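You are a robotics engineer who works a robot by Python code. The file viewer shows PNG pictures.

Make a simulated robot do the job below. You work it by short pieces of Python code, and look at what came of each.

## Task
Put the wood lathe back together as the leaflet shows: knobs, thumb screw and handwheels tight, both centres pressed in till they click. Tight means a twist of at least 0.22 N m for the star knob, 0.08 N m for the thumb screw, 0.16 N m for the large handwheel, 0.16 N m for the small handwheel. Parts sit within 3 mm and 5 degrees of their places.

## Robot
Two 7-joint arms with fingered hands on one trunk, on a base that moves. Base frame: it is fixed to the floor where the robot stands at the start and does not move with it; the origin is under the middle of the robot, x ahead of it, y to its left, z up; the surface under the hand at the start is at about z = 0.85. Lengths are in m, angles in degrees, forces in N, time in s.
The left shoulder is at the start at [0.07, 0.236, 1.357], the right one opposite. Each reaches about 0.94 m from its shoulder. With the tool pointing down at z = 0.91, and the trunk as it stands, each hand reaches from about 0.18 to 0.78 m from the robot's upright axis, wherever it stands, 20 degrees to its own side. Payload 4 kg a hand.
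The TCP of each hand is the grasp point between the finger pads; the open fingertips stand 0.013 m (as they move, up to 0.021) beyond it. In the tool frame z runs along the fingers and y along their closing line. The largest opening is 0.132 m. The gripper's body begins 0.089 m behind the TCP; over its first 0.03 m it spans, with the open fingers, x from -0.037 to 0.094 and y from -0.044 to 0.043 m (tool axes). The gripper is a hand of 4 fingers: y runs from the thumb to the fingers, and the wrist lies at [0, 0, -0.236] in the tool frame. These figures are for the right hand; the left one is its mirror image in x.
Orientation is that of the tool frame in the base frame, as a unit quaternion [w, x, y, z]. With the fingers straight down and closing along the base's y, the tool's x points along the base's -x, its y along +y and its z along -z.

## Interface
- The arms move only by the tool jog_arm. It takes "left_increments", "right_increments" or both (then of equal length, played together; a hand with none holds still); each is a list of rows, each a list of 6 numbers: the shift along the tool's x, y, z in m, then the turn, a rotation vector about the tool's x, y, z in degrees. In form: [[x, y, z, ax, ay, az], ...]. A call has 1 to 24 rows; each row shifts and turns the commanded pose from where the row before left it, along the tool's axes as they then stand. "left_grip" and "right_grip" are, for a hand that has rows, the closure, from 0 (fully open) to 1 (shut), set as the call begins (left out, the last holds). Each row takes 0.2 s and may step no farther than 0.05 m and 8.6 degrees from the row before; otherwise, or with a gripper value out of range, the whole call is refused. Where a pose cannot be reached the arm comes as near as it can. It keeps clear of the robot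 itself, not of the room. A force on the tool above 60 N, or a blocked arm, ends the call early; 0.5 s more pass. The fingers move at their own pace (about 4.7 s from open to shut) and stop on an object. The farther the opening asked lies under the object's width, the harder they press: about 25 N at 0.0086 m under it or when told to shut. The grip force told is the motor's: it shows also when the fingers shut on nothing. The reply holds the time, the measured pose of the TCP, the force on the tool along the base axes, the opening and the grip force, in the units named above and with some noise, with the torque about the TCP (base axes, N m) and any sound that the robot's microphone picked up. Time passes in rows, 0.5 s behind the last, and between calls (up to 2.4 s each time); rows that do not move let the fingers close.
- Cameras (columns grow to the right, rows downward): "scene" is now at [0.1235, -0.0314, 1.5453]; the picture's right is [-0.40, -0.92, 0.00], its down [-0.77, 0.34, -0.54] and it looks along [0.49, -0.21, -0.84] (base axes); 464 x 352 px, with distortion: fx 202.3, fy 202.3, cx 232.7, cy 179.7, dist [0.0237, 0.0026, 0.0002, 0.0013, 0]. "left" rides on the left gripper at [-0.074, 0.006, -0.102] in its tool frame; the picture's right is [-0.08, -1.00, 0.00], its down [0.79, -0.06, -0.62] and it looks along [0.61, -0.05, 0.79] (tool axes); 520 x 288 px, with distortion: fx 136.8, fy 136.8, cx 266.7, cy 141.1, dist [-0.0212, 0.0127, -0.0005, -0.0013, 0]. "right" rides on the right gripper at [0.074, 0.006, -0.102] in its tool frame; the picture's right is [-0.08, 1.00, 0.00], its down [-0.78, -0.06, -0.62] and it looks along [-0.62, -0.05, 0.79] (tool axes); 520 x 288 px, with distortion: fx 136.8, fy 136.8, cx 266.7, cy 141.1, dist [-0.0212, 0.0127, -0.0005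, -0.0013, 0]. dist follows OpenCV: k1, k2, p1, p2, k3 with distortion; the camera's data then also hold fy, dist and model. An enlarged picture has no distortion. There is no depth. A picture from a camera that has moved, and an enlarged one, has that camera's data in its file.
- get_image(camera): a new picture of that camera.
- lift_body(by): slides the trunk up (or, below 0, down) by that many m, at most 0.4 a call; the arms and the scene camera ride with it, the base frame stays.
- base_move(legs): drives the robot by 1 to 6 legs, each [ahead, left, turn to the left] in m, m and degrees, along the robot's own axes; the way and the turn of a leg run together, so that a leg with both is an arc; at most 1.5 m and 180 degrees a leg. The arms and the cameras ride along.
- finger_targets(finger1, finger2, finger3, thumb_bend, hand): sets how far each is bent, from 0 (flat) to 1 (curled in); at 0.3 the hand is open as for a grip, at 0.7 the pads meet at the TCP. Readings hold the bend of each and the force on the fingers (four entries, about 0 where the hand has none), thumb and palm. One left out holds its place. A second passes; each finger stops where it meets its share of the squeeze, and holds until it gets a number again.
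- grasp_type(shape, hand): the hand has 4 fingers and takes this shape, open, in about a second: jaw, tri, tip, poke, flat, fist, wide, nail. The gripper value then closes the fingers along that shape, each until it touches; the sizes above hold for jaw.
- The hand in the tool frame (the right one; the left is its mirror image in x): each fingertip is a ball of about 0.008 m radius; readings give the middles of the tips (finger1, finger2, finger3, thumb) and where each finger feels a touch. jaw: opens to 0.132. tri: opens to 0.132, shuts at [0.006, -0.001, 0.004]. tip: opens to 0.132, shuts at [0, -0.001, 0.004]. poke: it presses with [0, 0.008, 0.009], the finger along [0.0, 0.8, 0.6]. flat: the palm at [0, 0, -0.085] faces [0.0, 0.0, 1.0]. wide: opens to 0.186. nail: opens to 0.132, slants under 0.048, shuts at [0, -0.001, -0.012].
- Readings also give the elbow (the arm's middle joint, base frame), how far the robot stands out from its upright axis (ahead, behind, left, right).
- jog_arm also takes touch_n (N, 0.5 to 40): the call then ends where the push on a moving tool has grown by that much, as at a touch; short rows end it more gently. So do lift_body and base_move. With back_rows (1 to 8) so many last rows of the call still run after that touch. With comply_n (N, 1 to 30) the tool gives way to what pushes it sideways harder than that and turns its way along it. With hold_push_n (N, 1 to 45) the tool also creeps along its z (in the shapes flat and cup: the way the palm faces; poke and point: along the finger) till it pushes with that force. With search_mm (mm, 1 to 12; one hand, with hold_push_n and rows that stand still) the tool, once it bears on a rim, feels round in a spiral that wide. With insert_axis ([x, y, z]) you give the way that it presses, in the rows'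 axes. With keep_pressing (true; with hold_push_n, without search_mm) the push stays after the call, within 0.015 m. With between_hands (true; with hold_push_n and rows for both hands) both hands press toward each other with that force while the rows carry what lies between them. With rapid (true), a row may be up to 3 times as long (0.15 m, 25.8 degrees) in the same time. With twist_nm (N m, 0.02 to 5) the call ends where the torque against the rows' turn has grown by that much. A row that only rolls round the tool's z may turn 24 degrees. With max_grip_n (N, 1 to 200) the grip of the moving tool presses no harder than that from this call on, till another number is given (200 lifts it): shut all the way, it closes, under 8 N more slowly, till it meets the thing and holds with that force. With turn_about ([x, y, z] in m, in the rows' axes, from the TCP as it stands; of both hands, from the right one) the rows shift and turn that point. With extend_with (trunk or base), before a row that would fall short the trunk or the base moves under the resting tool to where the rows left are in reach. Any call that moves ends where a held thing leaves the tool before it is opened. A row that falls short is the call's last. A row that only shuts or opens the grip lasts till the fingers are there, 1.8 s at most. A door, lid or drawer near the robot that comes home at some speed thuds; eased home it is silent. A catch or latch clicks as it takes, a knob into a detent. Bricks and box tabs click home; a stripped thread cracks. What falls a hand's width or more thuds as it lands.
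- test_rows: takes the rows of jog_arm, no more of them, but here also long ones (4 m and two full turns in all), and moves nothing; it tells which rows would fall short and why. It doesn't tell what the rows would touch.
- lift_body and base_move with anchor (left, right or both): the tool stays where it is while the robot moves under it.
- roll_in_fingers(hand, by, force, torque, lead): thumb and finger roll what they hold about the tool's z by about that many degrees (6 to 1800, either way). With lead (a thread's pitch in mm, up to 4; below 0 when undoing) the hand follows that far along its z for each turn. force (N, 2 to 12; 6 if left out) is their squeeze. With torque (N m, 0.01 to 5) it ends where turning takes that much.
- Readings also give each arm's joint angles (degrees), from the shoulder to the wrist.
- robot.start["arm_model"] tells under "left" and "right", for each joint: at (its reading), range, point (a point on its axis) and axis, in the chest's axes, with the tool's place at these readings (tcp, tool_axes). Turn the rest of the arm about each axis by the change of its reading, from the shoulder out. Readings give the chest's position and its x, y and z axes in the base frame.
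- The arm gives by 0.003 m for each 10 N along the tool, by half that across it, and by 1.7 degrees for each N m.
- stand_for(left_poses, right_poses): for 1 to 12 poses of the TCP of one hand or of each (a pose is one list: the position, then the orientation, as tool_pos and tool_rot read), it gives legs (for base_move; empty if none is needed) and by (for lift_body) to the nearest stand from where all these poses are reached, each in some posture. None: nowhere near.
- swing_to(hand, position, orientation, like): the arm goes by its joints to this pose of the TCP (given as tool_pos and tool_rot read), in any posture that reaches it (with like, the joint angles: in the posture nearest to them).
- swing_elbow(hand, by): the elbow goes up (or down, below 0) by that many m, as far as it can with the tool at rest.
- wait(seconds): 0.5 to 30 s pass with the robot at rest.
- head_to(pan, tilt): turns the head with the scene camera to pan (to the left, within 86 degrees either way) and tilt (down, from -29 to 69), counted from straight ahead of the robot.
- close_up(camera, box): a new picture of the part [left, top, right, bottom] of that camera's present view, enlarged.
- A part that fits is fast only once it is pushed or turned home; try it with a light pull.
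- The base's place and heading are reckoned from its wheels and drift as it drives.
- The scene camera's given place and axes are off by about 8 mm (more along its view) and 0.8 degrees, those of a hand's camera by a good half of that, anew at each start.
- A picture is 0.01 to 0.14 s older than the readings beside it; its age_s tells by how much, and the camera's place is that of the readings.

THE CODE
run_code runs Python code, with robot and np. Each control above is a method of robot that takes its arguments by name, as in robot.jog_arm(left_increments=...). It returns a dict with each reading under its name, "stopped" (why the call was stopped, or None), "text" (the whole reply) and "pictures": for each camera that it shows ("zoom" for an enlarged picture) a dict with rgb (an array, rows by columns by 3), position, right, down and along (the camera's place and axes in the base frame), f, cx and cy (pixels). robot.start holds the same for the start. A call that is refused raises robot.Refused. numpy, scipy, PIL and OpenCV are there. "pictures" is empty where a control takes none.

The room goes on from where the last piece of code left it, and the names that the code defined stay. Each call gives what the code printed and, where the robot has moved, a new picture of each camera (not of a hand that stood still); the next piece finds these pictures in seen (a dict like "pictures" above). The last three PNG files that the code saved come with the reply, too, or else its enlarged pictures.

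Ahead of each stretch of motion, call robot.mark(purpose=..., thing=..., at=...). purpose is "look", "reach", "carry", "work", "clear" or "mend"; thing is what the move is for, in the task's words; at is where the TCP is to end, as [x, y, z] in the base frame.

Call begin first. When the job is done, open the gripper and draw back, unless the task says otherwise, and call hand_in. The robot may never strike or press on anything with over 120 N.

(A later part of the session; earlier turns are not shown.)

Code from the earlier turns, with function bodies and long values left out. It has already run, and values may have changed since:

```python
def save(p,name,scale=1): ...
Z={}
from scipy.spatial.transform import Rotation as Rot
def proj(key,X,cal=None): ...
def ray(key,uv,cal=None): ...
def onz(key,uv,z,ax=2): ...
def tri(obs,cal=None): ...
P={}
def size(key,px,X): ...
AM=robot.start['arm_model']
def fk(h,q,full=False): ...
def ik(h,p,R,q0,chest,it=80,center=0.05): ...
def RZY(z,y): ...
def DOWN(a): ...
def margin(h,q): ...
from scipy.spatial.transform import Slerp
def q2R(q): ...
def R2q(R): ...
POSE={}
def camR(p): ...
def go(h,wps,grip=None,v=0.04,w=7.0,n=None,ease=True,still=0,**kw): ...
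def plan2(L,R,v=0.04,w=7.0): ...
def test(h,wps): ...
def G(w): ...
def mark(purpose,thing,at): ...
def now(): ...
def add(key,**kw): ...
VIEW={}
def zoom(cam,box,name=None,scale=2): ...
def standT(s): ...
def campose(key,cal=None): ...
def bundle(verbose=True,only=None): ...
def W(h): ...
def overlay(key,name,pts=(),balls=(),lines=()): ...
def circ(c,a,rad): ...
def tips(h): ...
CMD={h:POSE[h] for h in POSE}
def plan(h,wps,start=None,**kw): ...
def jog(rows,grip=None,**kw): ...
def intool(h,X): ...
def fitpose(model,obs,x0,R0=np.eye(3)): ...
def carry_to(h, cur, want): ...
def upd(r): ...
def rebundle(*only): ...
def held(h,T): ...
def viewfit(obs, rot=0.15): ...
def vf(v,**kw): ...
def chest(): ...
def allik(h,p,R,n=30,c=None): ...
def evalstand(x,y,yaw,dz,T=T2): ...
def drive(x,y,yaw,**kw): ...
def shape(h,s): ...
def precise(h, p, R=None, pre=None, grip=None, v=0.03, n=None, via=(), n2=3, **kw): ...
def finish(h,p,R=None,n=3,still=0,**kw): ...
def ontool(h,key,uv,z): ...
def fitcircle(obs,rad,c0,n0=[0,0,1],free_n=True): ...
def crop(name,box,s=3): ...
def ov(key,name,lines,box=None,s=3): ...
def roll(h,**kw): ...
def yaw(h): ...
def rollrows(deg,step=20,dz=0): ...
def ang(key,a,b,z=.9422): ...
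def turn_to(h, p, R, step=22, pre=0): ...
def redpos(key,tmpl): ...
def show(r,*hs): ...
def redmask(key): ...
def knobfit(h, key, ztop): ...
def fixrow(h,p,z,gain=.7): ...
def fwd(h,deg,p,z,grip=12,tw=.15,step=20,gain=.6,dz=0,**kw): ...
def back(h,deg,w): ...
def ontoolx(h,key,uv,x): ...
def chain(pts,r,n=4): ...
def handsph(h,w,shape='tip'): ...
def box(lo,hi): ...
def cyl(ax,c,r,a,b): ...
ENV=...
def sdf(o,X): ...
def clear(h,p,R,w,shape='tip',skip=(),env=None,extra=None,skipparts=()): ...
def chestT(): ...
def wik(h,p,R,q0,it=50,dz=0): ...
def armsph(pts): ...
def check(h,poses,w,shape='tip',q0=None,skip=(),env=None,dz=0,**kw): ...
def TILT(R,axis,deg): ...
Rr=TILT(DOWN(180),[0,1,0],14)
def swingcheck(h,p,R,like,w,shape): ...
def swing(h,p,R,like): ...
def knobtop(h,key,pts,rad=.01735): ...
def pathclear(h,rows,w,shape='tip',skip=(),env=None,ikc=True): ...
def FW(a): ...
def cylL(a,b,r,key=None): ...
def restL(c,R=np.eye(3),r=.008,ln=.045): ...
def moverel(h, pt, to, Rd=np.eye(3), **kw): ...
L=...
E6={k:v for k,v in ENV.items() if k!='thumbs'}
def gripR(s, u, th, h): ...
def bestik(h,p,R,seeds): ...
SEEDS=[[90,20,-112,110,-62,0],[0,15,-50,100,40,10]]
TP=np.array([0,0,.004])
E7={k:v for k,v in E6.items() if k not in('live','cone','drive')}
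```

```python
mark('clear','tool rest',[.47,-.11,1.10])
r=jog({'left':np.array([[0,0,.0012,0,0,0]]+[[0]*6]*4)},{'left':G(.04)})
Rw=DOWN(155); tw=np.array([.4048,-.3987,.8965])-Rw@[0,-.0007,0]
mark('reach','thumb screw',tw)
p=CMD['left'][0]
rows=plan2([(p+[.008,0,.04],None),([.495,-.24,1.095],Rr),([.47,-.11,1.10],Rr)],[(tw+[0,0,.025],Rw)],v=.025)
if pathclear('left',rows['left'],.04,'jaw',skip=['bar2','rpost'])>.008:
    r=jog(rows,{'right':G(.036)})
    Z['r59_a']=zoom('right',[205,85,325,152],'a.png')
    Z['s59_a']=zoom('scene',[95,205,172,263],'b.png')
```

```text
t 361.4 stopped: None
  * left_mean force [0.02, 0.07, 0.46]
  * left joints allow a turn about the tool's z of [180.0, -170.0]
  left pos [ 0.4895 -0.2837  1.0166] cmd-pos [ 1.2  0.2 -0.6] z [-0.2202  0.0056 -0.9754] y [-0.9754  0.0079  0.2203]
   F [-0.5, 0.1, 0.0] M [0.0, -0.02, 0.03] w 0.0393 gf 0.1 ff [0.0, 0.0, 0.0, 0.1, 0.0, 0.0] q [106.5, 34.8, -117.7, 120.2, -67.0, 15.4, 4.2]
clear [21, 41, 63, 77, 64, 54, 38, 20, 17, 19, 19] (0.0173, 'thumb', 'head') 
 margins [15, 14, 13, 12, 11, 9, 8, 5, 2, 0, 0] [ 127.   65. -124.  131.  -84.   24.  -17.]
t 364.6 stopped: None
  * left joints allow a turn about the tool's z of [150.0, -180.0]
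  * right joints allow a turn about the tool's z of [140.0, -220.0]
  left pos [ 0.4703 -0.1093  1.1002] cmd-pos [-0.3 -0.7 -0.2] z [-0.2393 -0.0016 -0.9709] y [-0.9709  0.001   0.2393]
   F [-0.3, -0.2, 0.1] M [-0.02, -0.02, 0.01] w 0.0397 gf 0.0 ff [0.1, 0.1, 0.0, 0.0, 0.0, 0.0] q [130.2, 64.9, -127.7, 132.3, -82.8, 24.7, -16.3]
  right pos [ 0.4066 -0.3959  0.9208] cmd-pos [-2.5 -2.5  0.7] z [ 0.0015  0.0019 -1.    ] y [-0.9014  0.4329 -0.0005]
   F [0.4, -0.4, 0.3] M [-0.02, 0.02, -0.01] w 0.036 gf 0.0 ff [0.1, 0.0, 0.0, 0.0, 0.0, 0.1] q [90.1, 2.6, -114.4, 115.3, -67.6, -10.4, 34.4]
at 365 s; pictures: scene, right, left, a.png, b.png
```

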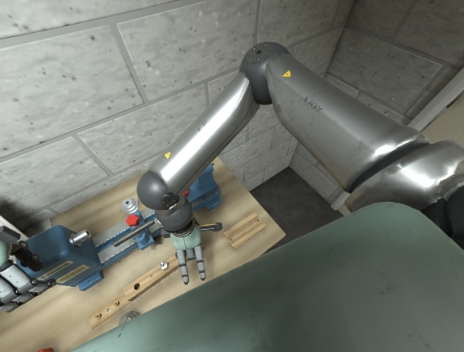

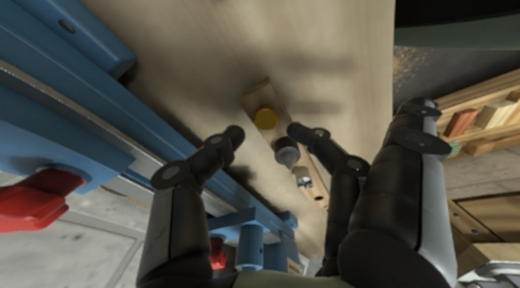

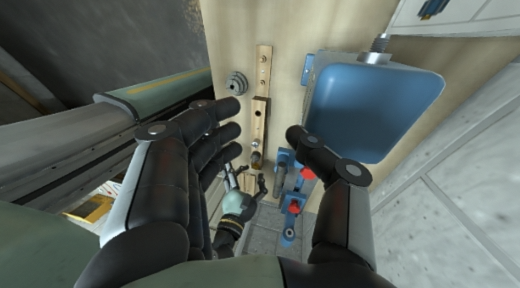

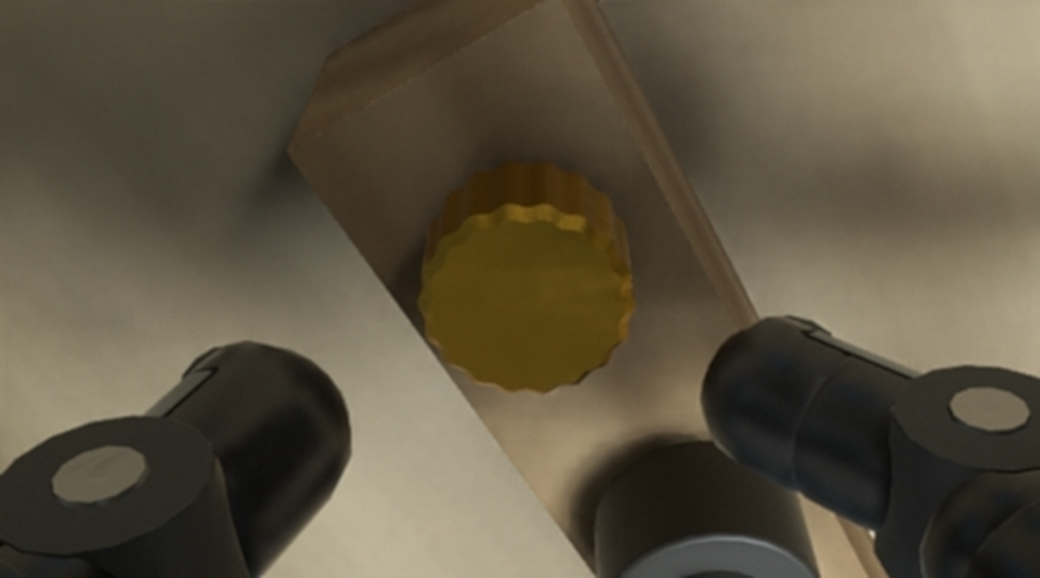

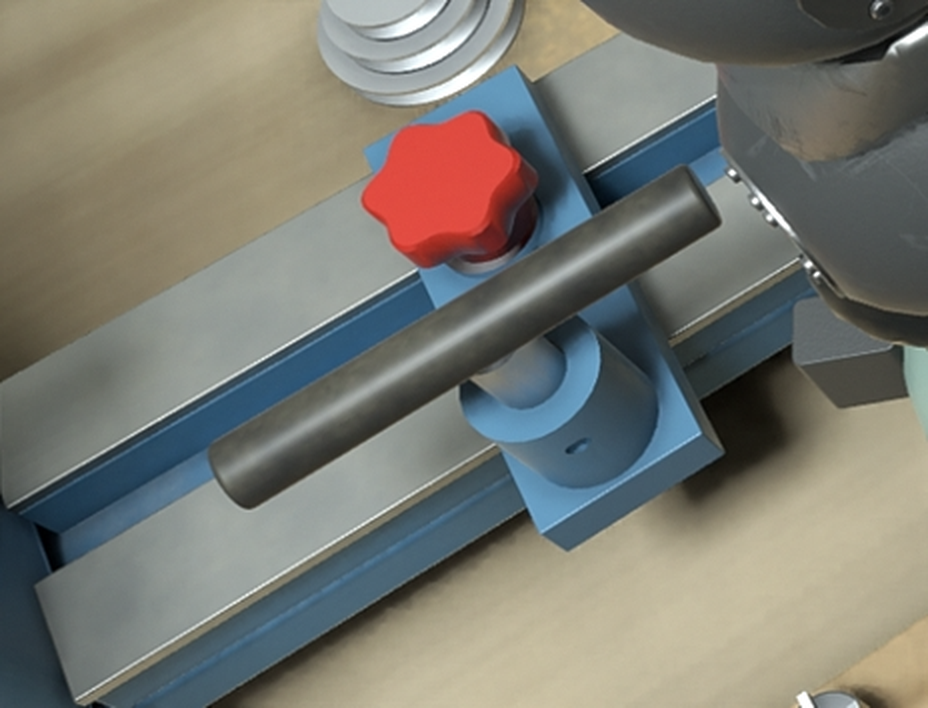

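```python
tc=onz('r59_a',(526,305),.8955); print(tc,onz('r59_a',(289,150),.8825),P['rackRF'])
Rw=DOWN(172); tw=np.array([tc[0],tc[1],.8948])-Rw@[0,-.0005,0]
e=CMD['right'][0]-POSE['right'][0]
r=go('right',[(tw+e*.7+[0,0,.007],Rw)],n=4,ease=False)
r=finish('right',tw,n=2,still=1,touch_n=3)
Z['r60_a']=zoom('right',[205,95,325,162],'a.png'); print(intool('right',tc))
```

```text
[ 0.4059 -0.3969  0.8955] [ 0.4235 -0.4223  0.8825] [ 0.4221 -0.4222  0.8833]
t 366.4 stopped: None
  * right joints allow a turn about the tool's z of [160.0, -200.0]
  right pos [ 0.4047 -0.3982  0.9003] cmd-pos [-1.  -0.4  2. ] z [ 0.0004  0.0015 -1.    ] y [-0.9887  0.1501 -0.0002]
   F [0.5, 0.2, -0.1] M [-0.01, 0.01, 0.01] w 0.036 gf 0.0 ff [0.1, 0.0, 0.1, 0.0, 0.0, 0.0] q [89.3, 1.8, -117.6, 113.5, -64.5, -11.6, 16.1]
t 367.2 stopped: None
  * right joints allow a turn about the tool's z of [160.0, -200.0]
  right pos [ 0.4053 -0.3971  0.8959] cmd-pos [-0.9 -0.1  0.9] z [-0.0009  0.0008 -1.    ] y [-0.9887  0.15    0.0011]
   F [0.0, -0.6, 0.5] M [-0.05, -0.01, 0.0] w 0.036 gf 0.2 ff [0.0, 0.1, 0.0, 0.0, 0.0, 0.0] q [88.7, 1.5, -118.0, 112.7, -64.1, -11.9, 15.6]
[-0.0003 -0.0006  0.0004]
at 367 s; pictures: scene, right, a.png
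```

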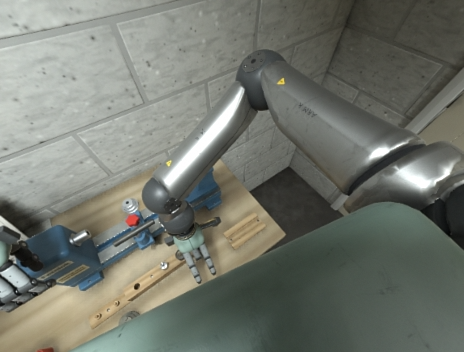

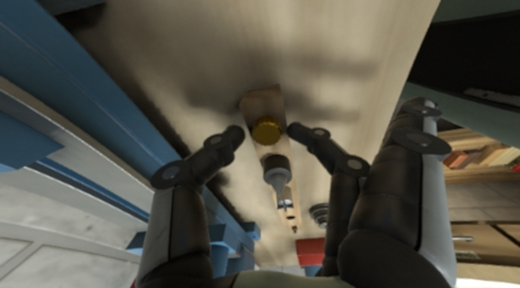

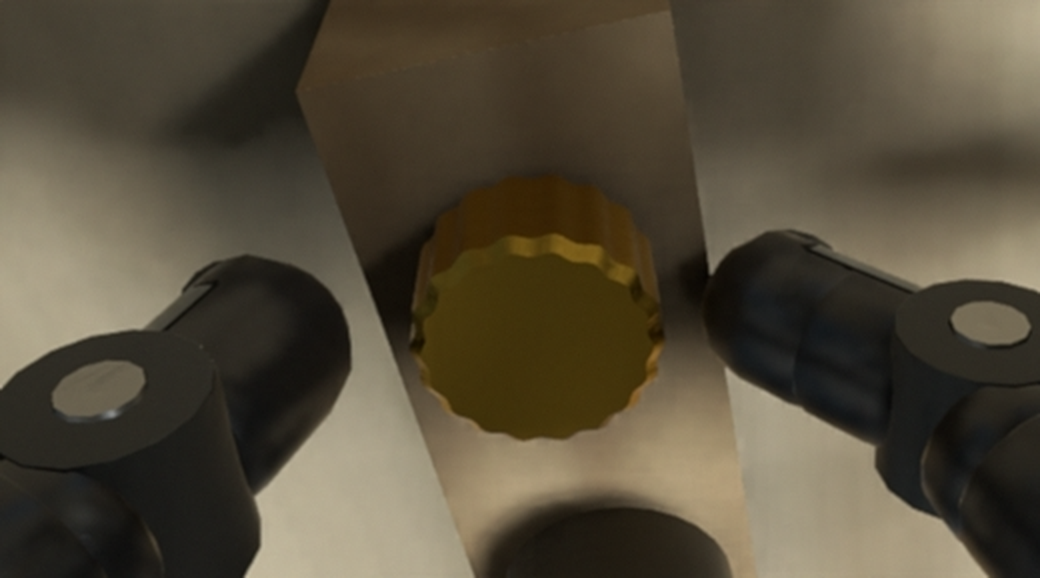

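```python
tt=ontool('right','r60_a',(537,349),.0004); print(tt)
r=jog({'right':np.array([[tt[0]*.6,(tt[1]+.0005)*.6,.0012,0,0,0]]+[[0]*6]*4)},{'right':1.0},max_grip_n=13)
Z['r61_a']=zoom('right',[205,95,325,162],'a.png')
mark('carry','thumb screw',[.452,-.2835,.970])
p=CMD['right'][0]
r=go('right',[(p+[0,0,.035],None)],v=.008,touch_n=6)
Z['r62_a']=zoom('right',[205,95,325,162],'b.png')
Z['l62_a']=zoom('left',[228,150,290,200],'c.png')
```

```text
[0.0007 0.0014 0.0004]
t 368.7 stopped: None
  * right_mean force [-1.39, -0.04, 1.99]
  * right_touch [None, [-0.0031, 0.0181, 0.0129], None, [-0.0005, -0.0138, 0.0059]]
  * right joints allow a turn about the tool's z of [160.0, -200.0]
  right pos [ 0.404  -0.3965  0.8944] cmd-pos [-0.9 -1.   1.2] z [-0.0025  0.0036 -1.    ] y [-0.9889  0.1485  0.0031]
   F [-1.5, 0.3, 3.1] M [0.01, 0.07, 0.05] w 0.0254 gf 9.4 ff [0.1, 6.4, 0.0, 0.0, 4.1, 0.0] q [88.6, 1.5, -118.0, 112.8, -64.1, -12.0, 15.6]
t 370.6 stopped: None
  * right_touch [None, [0.0004, 0.0119, 0.0039], None, [-0.0007, -0.0122, 0.0033]]
  * right joints allow a turn about the tool's z of [150.0, -200.0]
  right pos [ 0.405  -0.3974  0.9304] cmd-pos [-1.8 -0.1  0.2] z [ 0.      0.0036 -1.    ] y [-0.9887  0.1499  0.0005]
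   F [-0.2, -0.2, -0.6] M [0.01, -0.01, 0.03] w 0.0227 gf 13.1 ff [0.1, 10.3, 0.1, 0.1, 10.2, 0.0] q [92.5, 2.2, -115.3, 116.4, -66.0, -8.9, 18.6]
at 371 s; pictures: scene, right, a.png, b.png, c.png
```

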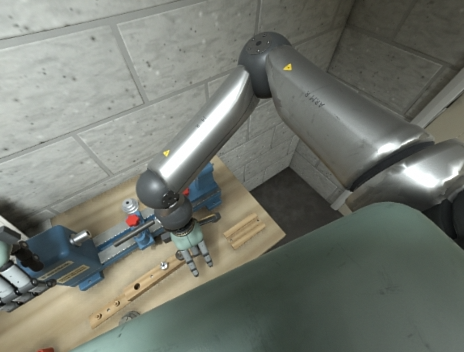

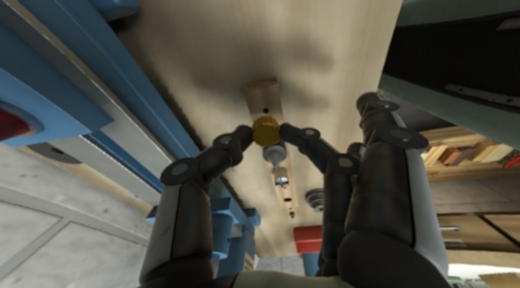

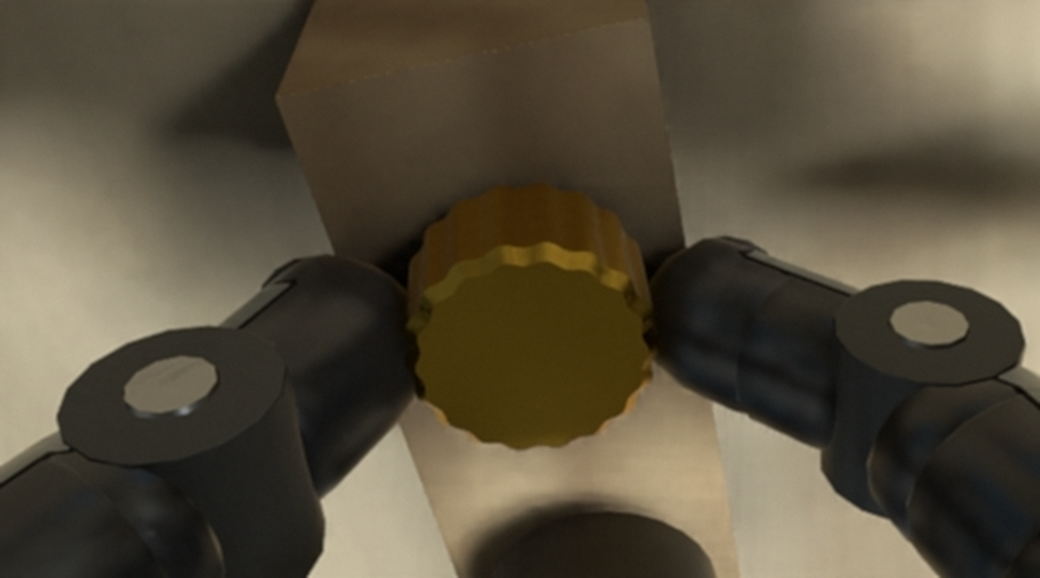

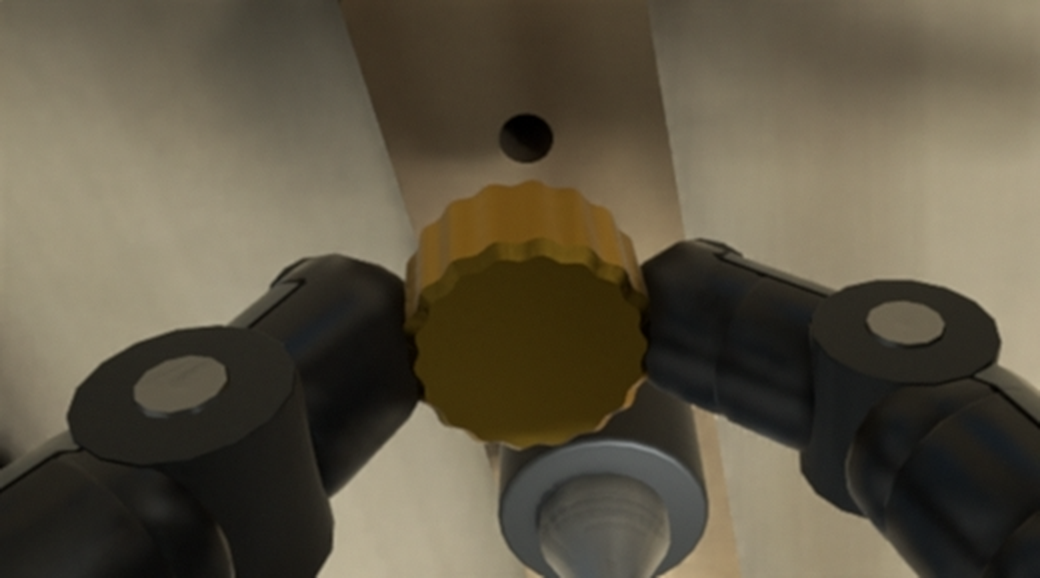

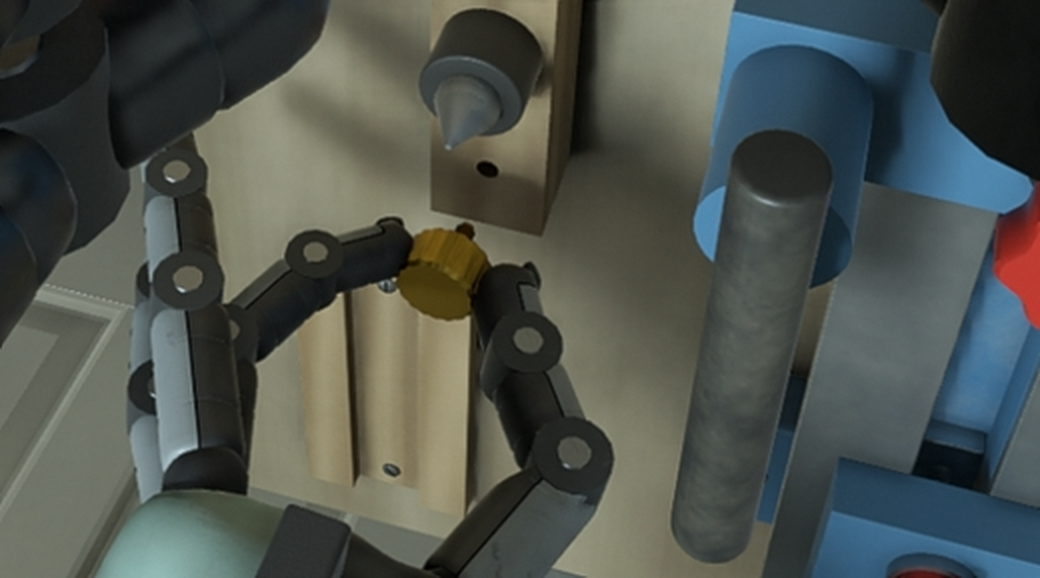

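```python
top=tri(dict(r62_a=(530,354),l62_a=(437,292))); tip=onz('l62_a',(466,229),top[1],1); print(intool('right',top),intool('right',tip))
ENV.pop('thumbs',None)
def test(h,rows):
    rows=np.asarray(rows)
    if len(rows)>24:
        out=[]
        for i in range(0,len(rows),2):
            a=rows[i]; b=rows[i+1] if i+1<len(rows) else np.zeros(6); Ra=Rot.from_rotvec(np.radians(a[3:])); out.append(np.r_[a[:3]+Ra.apply(b[:3]),np.degrees((Ra*Rot.from_rotvec(np.radians(b[3:]))).as_rotvec())])
        rows=np.array(out)
    t=robot.test_rows(**{h+'_increments':rows.tolist()})['text']; print(h,t.split('\n')[0]); return 'every row' in t
R0=CMD['right'][1]
def mid(Ra,Rb,t): return Slerp([0,1],Rot.from_matrix([Ra,Rb]))(t).as_matrix()
for a in (118,):
  Rf=FW(a)
  for wps in ([([.41,-.40,1.0],mid(R0,Rf,.2)),([.42,-.37,1.05],mid(R0,Rf,.6)),([.43,-.31,1.02],mid(R0,Rf,.92)),([.435,-.2835,.971],Rf)],):
    rows=plan('right',wps,v=.025,w=5); print(len(rows)); pathclear('right',rows,.023); test('right',rows)
```

```text
[ 0.0009  0.0011 -0.0007] [0.0009 0.0006 0.0231]
25
clear [35, 40, 48, 58, 67, 71, 73, 73, 72, 72, 71, 69, 67, 65, 62, 59, 56, 52, 47, 44, 41, 37, 29, 5, 9] (0.0057, 'arm', 'table') 
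 margins [18, 18, 18, 14, 10, 7, 5, 2, 1, 0, -1, -1, -1, -1, -1, -1, -1, -1, -1, -1, -1, -1, -1, -1, -1] [ -33.  -23. -144.    2.  -84. -115.  172.]
right right hand would fall short: row 6, 7, 8, 9, 10, 11, 12, 13 (row 6: the arm would meet the robot's body; short by 0.013 m and 10.0 degrees; another posture of the arm reaches the last pose; with extend_with the robot looks for a place from which the rows are in reach)
at 371 s; pictures: scene
```

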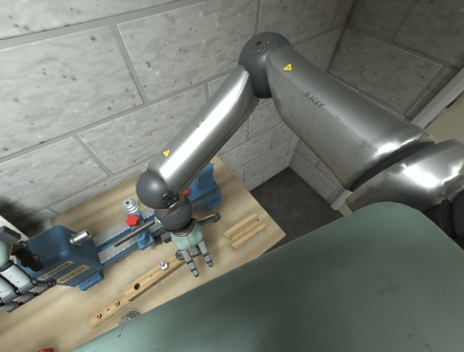

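```python
Rf=FW(118)
q1=swingcheck('right',[.43,-.30,1.02],Rf,[-25,-2,-69,95,54,21,-130],.023,'tip')
def transport(R,z):
    z=np.array(z,float);z/=np.linalg.norm(z); ax=np.cross(R[:,2],z); s=np.linalg.norm(ax)
    return R if s<1e-9 else Rot.from_rotvec(ax/s*np.arctan2(s,R[:,2]@z)).as_matrix()@R
def viaz(R0,Rf,zs,extra=0):
    Rs=[R0]
    for z in list(zs)+[Rf[:,2]]: Rs.append(transport(Rs[-1],z))
    a=np.degrees(Rot.from_matrix(Rs[-1].T@Rf).as_rotvec()[2])+extra; n=len(Rs)-1; print('roll',round(a))
    return [Rs[i]@Rot.from_rotvec([0,0,np.radians(a*i/n)]).as_matrix() for i in range(1,n+1)]
for zs,ps in [([(.2,.55,-.8),(.55,.7,-.45),(.88,.42,-.2)],[[.42,-.41,1.0],[.43,-.41,1.03],[.43,-.34,1.03]]),([(.3,.4,-.85),(.65,.55,-.5),(.92,.3,-.2)],[[.42,-.42,.98],[.43,-.43,1.0],[.43,-.36,1.02]])]:
    Rs=viaz(R0,Rf,zs); wps=list(zip(ps+[[.435,-.2835,.971]],Rs))
    rows=plan('right',wps,v=.03,w=7); print(len(rows)); pathclear('right',rows,.023); test('right',rows)
```

```text
[ -21.1808    2.7577  -75.3561  106.0256   59.2535   13.6331 -134.2719] 3.6112295283945523e-16
   [ 0.402 -0.396  0.93 ] [ 0.  0. -1.] elbow [ 0.44 -0.65  1.36] (0.0312, 'mid', 'live')
   [ 0.315 -0.284  0.923] [-0.23  0.31 -0.92] elbow [ 0.44 -0.65  1.29] (0.0334, 'thumb', 'drive')
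   [ 0.249 -0.184  0.96 ] [-0.38  0.59 -0.71] elbow [ 0.42 -0.64  1.23] (0.0737, 'thumb', 'cracked')
   [ 0.215 -0.103  1.028] [-0.43  0.81 -0.41] elbow [ 0.39 -0.64  1.17] (0.1264, 'cam', 'cracked')
   [ 0.221 -0.051  1.105] [-0.34  0.94 -0.08] elbow [ 0.35 -0.63  1.12] (0.1438, 'cam', 'cracked')
   [ 0.261 -0.031  1.171] [-0.13  0.97  0.21] elbow [ 0.3  -0.62  1.08] (0.1576, 'arm', 'bar2')
   [ 0.324 -0.043  1.208] [0.16 0.9  0.4 ] elbow [ 0.24 -0.61  1.04] (0.1454, 'arm', 'table')
   [ 0.39  -0.082  1.206] [0.47 0.75 0.46] elbow [ 0.18 -0.59  1.02] (0.1334, 'cam', 'head')
   [ 0.44  -0.144  1.167] [0.75 0.53 0.39] elbow [ 0.11 -0.58  1.01] (0.093, 'cam', 'bar2')
   [ 0.457 -0.219  1.099] [0.94 0.27 0.22] elbow [ 0.05 -0.57  1.02] (0.0514, 'idle', 'head')
   [ 0.43 -0.3   1.02] [ 1. -0.  0.] elbow [-0.01 -0.55  1.03] (0.0389, 'mid', 'bar2')
roll 8
21
clear [34, 41, 48, 57, 66, 73, 74, 73, 73, 74, 69, 60, 51, 48, 41, 37, 35, 33, 29, 14, 9] (0.0093, 'idle', 'rack') 
 margins [18, 20, 17, 14, 11, 9, 8, 5, 4, 3, 3, 3, 3, 5, 9, 13, 20, 27, 25, 24, 22] [ -20.   -1.  -74.   94.   60.   17. -126.]
right every row is in reach
roll 20
19
clear [34, 41, 49, 56, 63, 63, 62, 60, 58, 55, 47, 33, 25, 31, 29, 26, 24, 14, 9] (0.0093, 'idle', 'rack') 
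 margins [18, 20, 16, 12, 9, 6, 4, 3, 2, 3, 3, 4, 6, 10, 16, 24, 25, 24, 22] [ -20.   -1.  -74.   94.   60.   17. -126.]
right every row is in reach
at 371 s; pictures: scene
```

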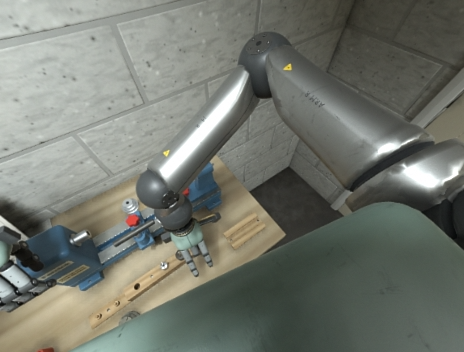

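```python
Rf=FW(114)
Rs=viaz(R0,Rf,[(.2,.55,-.8),(.55,.7,-.45),(.88,.42,-.2)]); wps=list(zip([[.42,-.41,1.0],[.43,-.41,1.03],[.435,-.33,1.025],[.442,-.2835,.972]],Rs))
rows=plan('right',wps,v=.028,w=6.4); print(len(rows))
if pathclear('right',rows,.023)>.008 and test('right',rows):
    r=jog({'right':np.vstack([rows,np.zeros((1,6))])})
    print(r['right_elbow'],r['chest position'])
    Z['r63_a']=zoom('right',[205,75,325,162],'a.png')
    Z['l63_a']=zoom('left',[240,130,310,185],'b.png')
    Z['s63_a']=zoom('scene',[115,215,180,264],'c.png')
```

```text
roll 12
23
clear [34, 40, 46, 54, 62, 70, 75, 74, 73, 74, 75, 71, 62, 53, 49, 36, 30, 28, 26, 26, 23, 20, 17] (0.017, 'idle', 'rack') 
 margins [18, 20, 18, 15, 12, 10, 9, 7, 5, 4, 3, 3, 3, 4, 5, 9, 13, 18, 24, 28, 26, 23, 22] [ -19.   -1.  -73.   94.   59.   17. -123.]
right every row is in reach
t 375.5 stopped: None
  * right_touch [None, [0.0002, 0.0125, 0.0047], None, [-0.0007, -0.0115, 0.0038]]
  * right joints allow a turn about the tool's z of [110.0, -60.0]
  right pos [ 0.4459 -0.2833  0.9706] cmd-pos [-3.9 -0.2  1.4] z [ 0.9999 -0.0124 -0.0009] y [ 0.011   0.9127 -0.4084]
   F [-0.3, 0.3, -0.5] M [0.0, 0.02, 0.01] w 0.0217 gf 13.1 ff [0.0, 10.2, 0.1, 0.0, 10.2, 0.0] q [-9.4, -0.2, -84.9, 90.3, 73.4, 9.1, -116.4]
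[0.0534, -0.5537, 1.017] [0.0802, -0.3484, 1.3587]
at 375 s; pictures: scene, right, a.png, b.png, c.png
```

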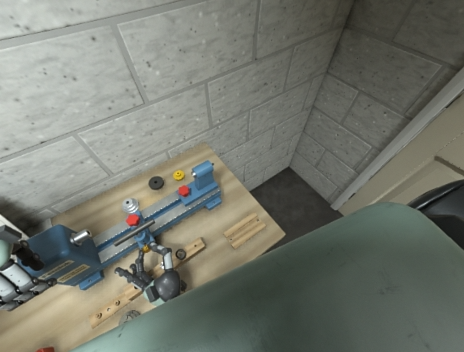

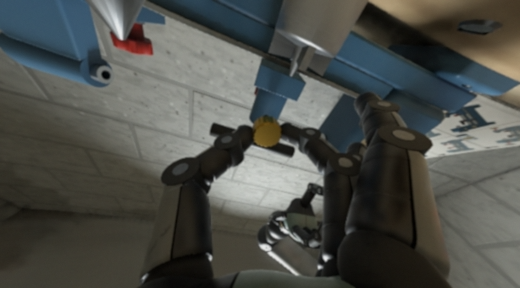

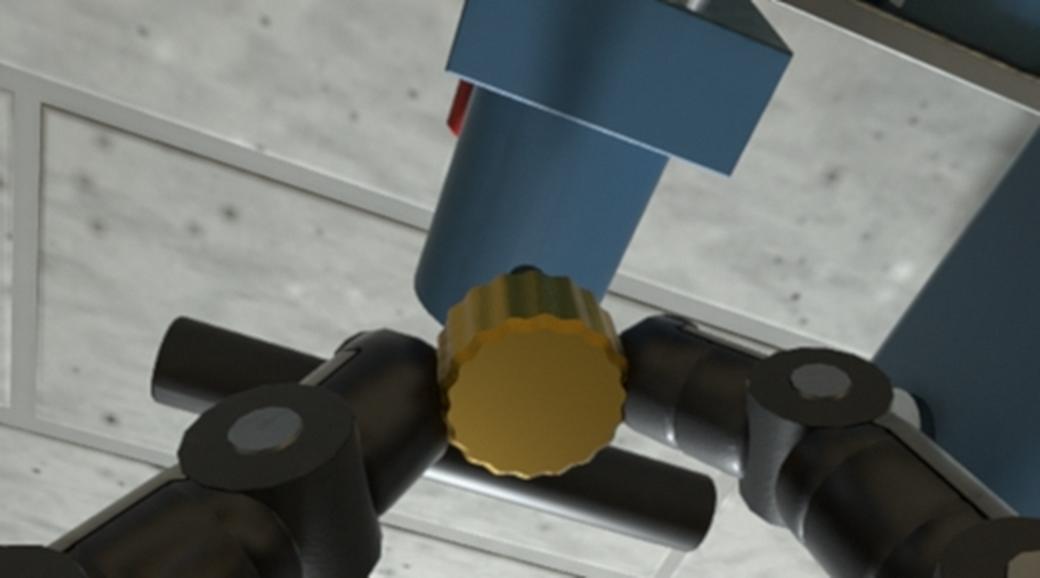

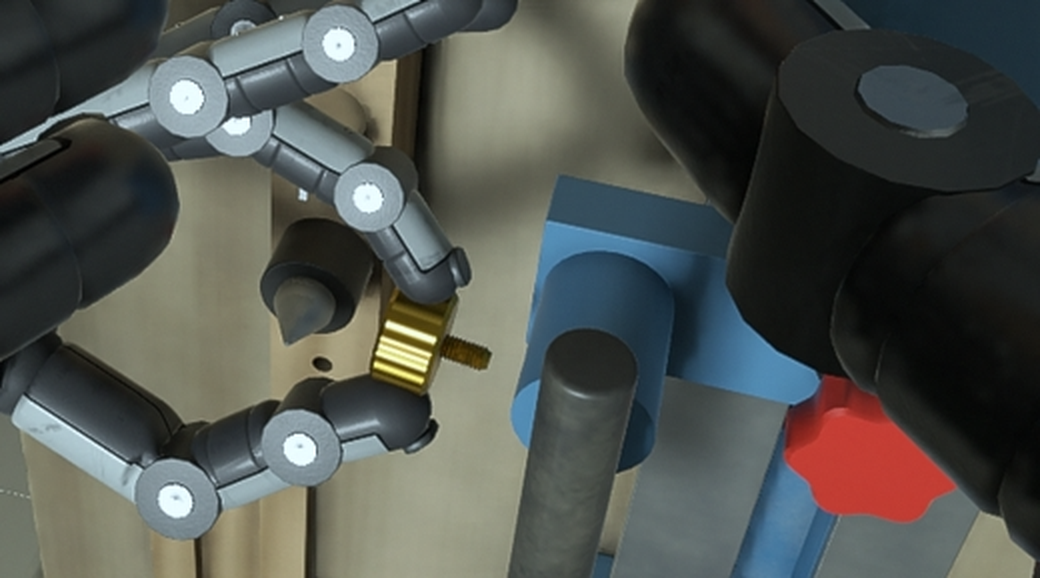

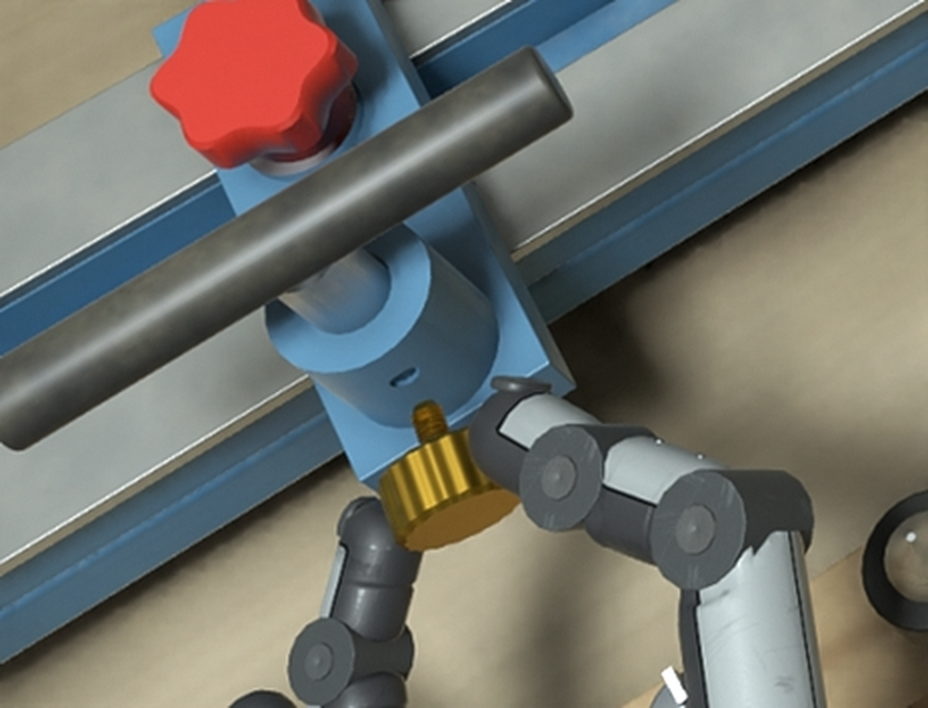

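```python
def T(**o):
    X=tri(o); print(X,[(proj(k,X)-uv).round(1) for k,uv in o.items()]); return X
bl=T(l63_a=(545,221),s63_a=(358,484),r63_a=(730,175)); br=T(s63_a=(553,370),r63_a=(446,70)); T(l63_a=(545,221),s63_a=(358,484)); T(l63_a=(288,344),s63_a=(911,538))
P['BL']=np.array([.4753,-.2625,.9422]); P['BR']=np.array([.4753,-.304,.9422]); P['BLb']=P['BL']-[0,0,.0174]
viewfit([('l63_a','BL',(545,221)),('l63_a','BLb',(560,175)),('l63_a','livetip',(288,344))])
viewfit([('s63_a','BL',(358,484)),('s63_a','BR',(553,370)),('s63_a','livetip',(911,538))])
viewfit([('r63_a','BL',(730,175)),('r63_a','BR',(446,70)),('r63_a','BLb',(793,55))])
hole=T(s63_a=(403,377),r63_a=(526,278)); tip=T(l63_a=(490,359),s63_a=(426,406)); top=T(r63_a=(535,405),s63_a=(464,517),l63_a=(381,331)); d=tip-top; print(d,np.linalg.norm(d),intool('right',top),intool('right',tip))
L=[circ(hole,[1,0,0],.0026),circ(tip,d,.002),circ(top,d,.0115),circ(top+d/np.linalg.norm(d)*.012,d,.0122)]
ov('s63_a','a.png',L,(340,340,560,570),3); ov('l63_a','b.png',L,(350,260,580,420),3); ov('r63_a','c.png',L,(420,240,650,490),3)
```

```text
[ 0.4733 -0.2634  0.9421] [array([ 2.3, -0.5]), array([2.2, 1. ]), array([-0.6,  3.1])]
[ 0.4724 -0.3049  0.9415] [array([-1.2,  0.8]), array([-1.9, -1. ])]
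[ 0.4731 -0.2632  0.9429] [array([0.9, 0.8]), array([0.1, 1.5])]
[ 0.4041 -0.3485  0.9224] [array([0.8, 0.8]), array([0.1, 1.6])]
l63 shift world mm [2.4 4.1 3.7] rot [-0.   -0.04  0.03] res [ 2.6 -0.5 -0.1  0.3 -2.1  0.2]
s63 shift world mm [0.4 0.6 0.6] rot [ 0.01 -0.01  0.15] res [ 1.5 -0.  -5.  -5.   0.2  5.3]
r63 shift world mm [ 0.6  0.6 -0. ] rot [-0.01  0.    0.01] res [-0.4  1.3  0.5 -0.1 -0.  -0.9]
[ 0.4779 -0.2834  0.9685] [array([ 0.3, -0.3]), array([0.4, 0.2])]
[ 0.4692 -0.2848  0.9691] [array([0.8, 0.7]), array([0.1, 1.3])]
[ 0.444  -0.2823  0.9691] [array([-6.4,  7.7]), array([1.6, 3.4]), array([ 6. , -2.3])]
[ 0.0252 -0.0025 -0.    ] 0.025350802727565923 [ 0.001   0.0014 -0.002 ] [ 0.0019 -0.0005  0.0233]
at 375 s; pictures: a.png, b.png, c.png
```

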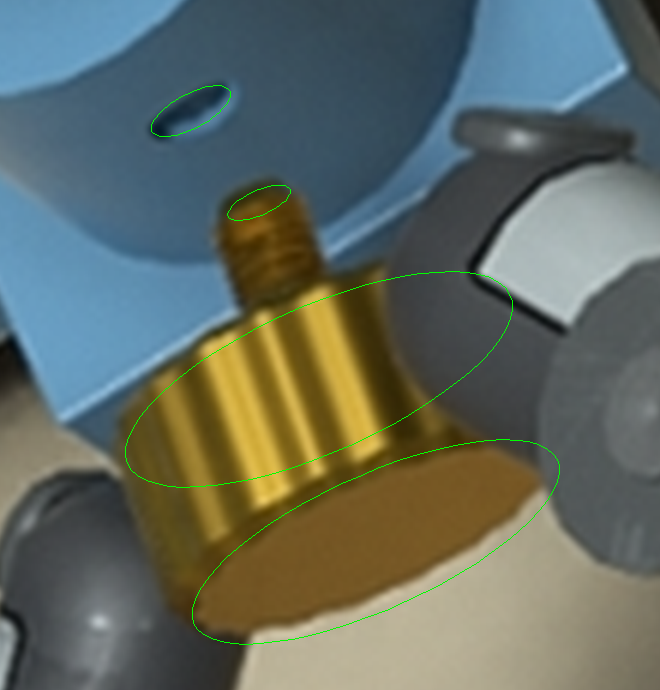

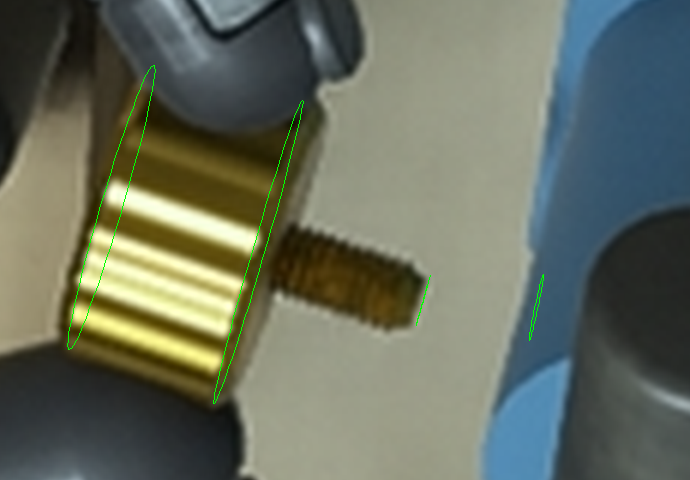

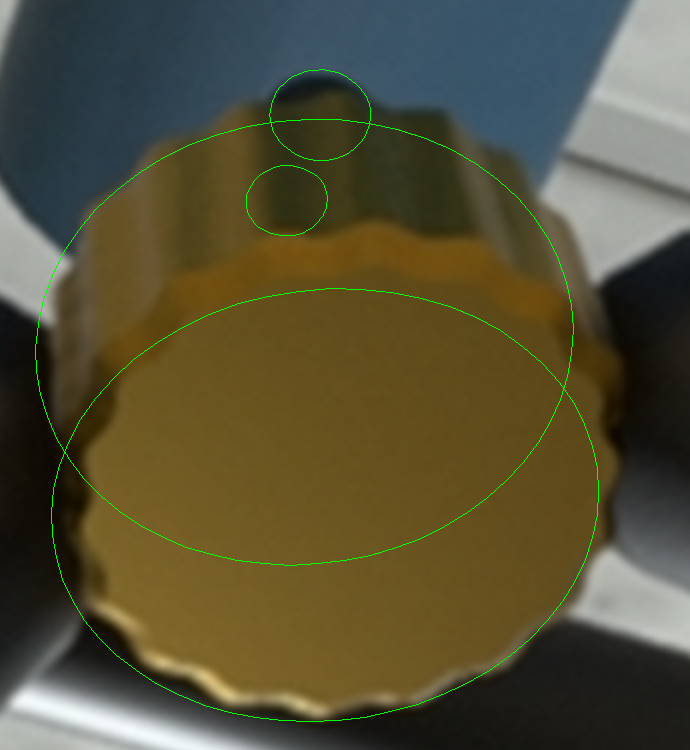

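```python
VIEW['r63']=np.zeros(6)
print(ontool('right','r63_a',(526,279),.0297),ontool('right','r63_a',(535,405),-.0005))
p,R=POSE['right']; tip_t=np.array([.001,-.0006,.024]); tipw=p+R@tip_t
Rd=Rot.from_rotvec(R[:,0]*np.radians(-3)).as_matrix(); print(Rd@R@[0,-.068,1],Rd@R[:,2])
r=moverel('right',tipw,tipw+[.004,.0011,-.001],Rd,n=3,ease=False,still=1,touch_n=2)
print(POSE['right'][0]+POSE['right'][1]@tip_t-tipw)
Z['r64_a']=zoom('right',[205,75,325,162],'a.png')
Z['l64_a']=zoom('left',[250,140,295,175],'b.png')
Z['s64_a']=zoom('scene',[125,228,165,258],'c.png')
```

```text
[0.0028 0.0006 0.0297] [ 0.0008  0.0017 -0.0005]
[ 1.0019 -0.0266  0.0054] [ 0.9991  0.0354 -0.0223]
t 376.4 stopped: None
  * right_touch [None, [-0.0007, 0.0131, 0.0035], None, [-0.0008, -0.0113, 0.0032]]
  * right joints allow a turn about the tool's z of [110.0, -60.0]
  right pos [ 0.4484 -0.2847  0.971 ] cmd-pos [-2.4  1.1  0.5] z [ 0.9992  0.036  -0.0184] y [-0.0404  0.9152 -0.4009]
   F [-0.1, 0.4, -0.4] M [-0.03, 0.02, -0.01] w 0.0217 gf 12.9 ff [0.1, 10.3, 0.1, 0.0, 10.1, 0.0] q [-10.7, 1.9, -82.2, 93.9, 67.8, 8.4, -118.0]
[ 0.0025 -0.0002 -0.    ]
at 376 s; pictures: scene, right, a.png, b.png, c.png
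```

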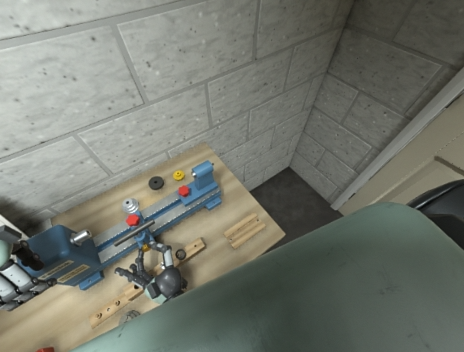

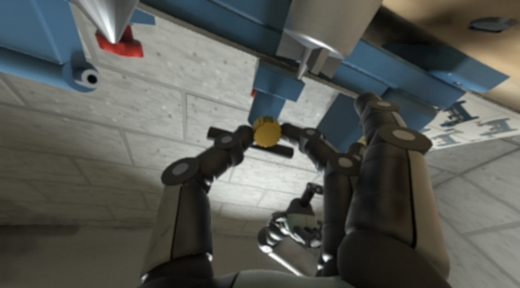

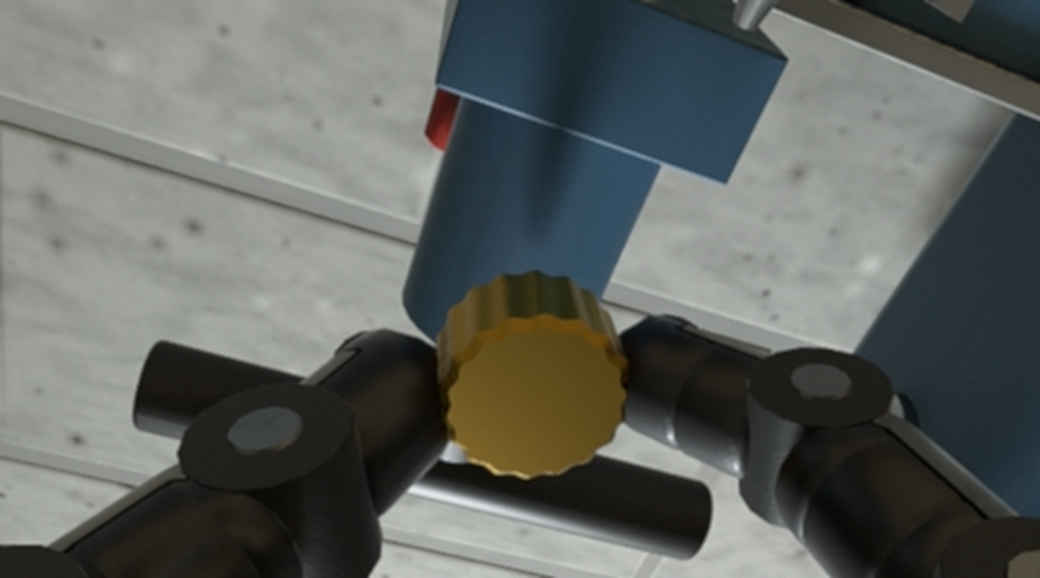

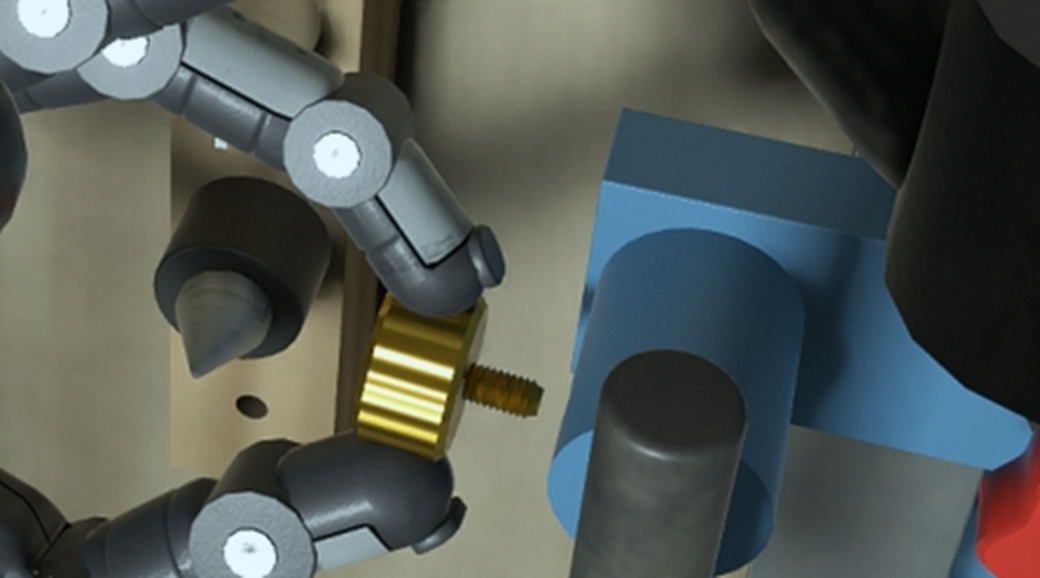

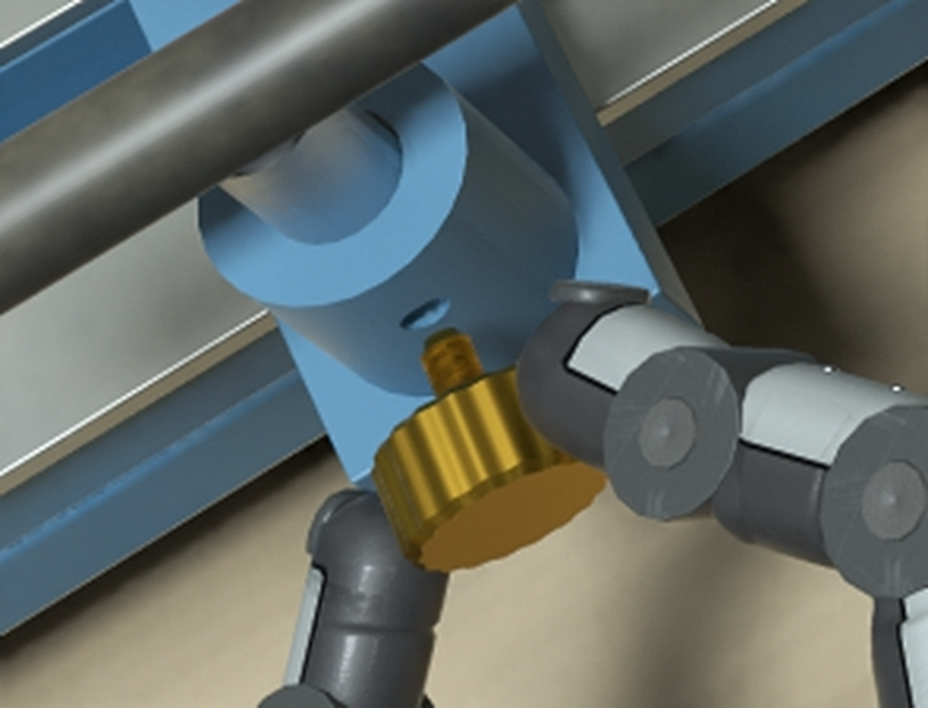

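```python
c=CMD['right'][0]+[0,.0009,-.0008]
r=go('right',[(c+[.002,0,0],None),(c+[.014,0,0],None)],v=.0012,ease=False,touch_n=3)
Z['r65_a']=zoom('right',[205,75,325,162],'a.png')
Z['l65_a']=zoom('left',[250,140,295,175],'b.png')
Z['s65_a']=zoom('scene',[125,228,165,258],'c.png')
```

```text
t 378.7 stopped: stopped in row 9 (right hand): the force on the tool changed by as much as was asked; the commanded pose now lies on the row's line, as far along as the tool got
  * right_touch [None, [0.0003, 0.0116, 0.0042], None, [-0.0002, -0.012, 0.0028]]
  * right joints allow a turn about the tool's z of [110.0, -60.0]
  * stopped in row 9 (right hand) the force on the tool changed by as much as was asked; the commanded pose now lies on the row's line, as far along as the tool got
  right pos [ 0.4571 -0.2841  0.9713] cmd-pos [0. 0. 0.] z [ 0.9992  0.0361 -0.0168] y [-0.0398  0.9144 -0.4028]
   F [-0.1, -2.3, 2.7] M [0.03, 0.0, 0.01] w 0.0214 gf 12.7 ff [0.0, 9.6, 0.1, 0.0, 12.8, 0.0] q [-10.0, 1.5, -81.6, 93.4, 67.2, 7.9, -117.8]
at 379 s; pictures: scene, right, a.png, b.png, c.png
```

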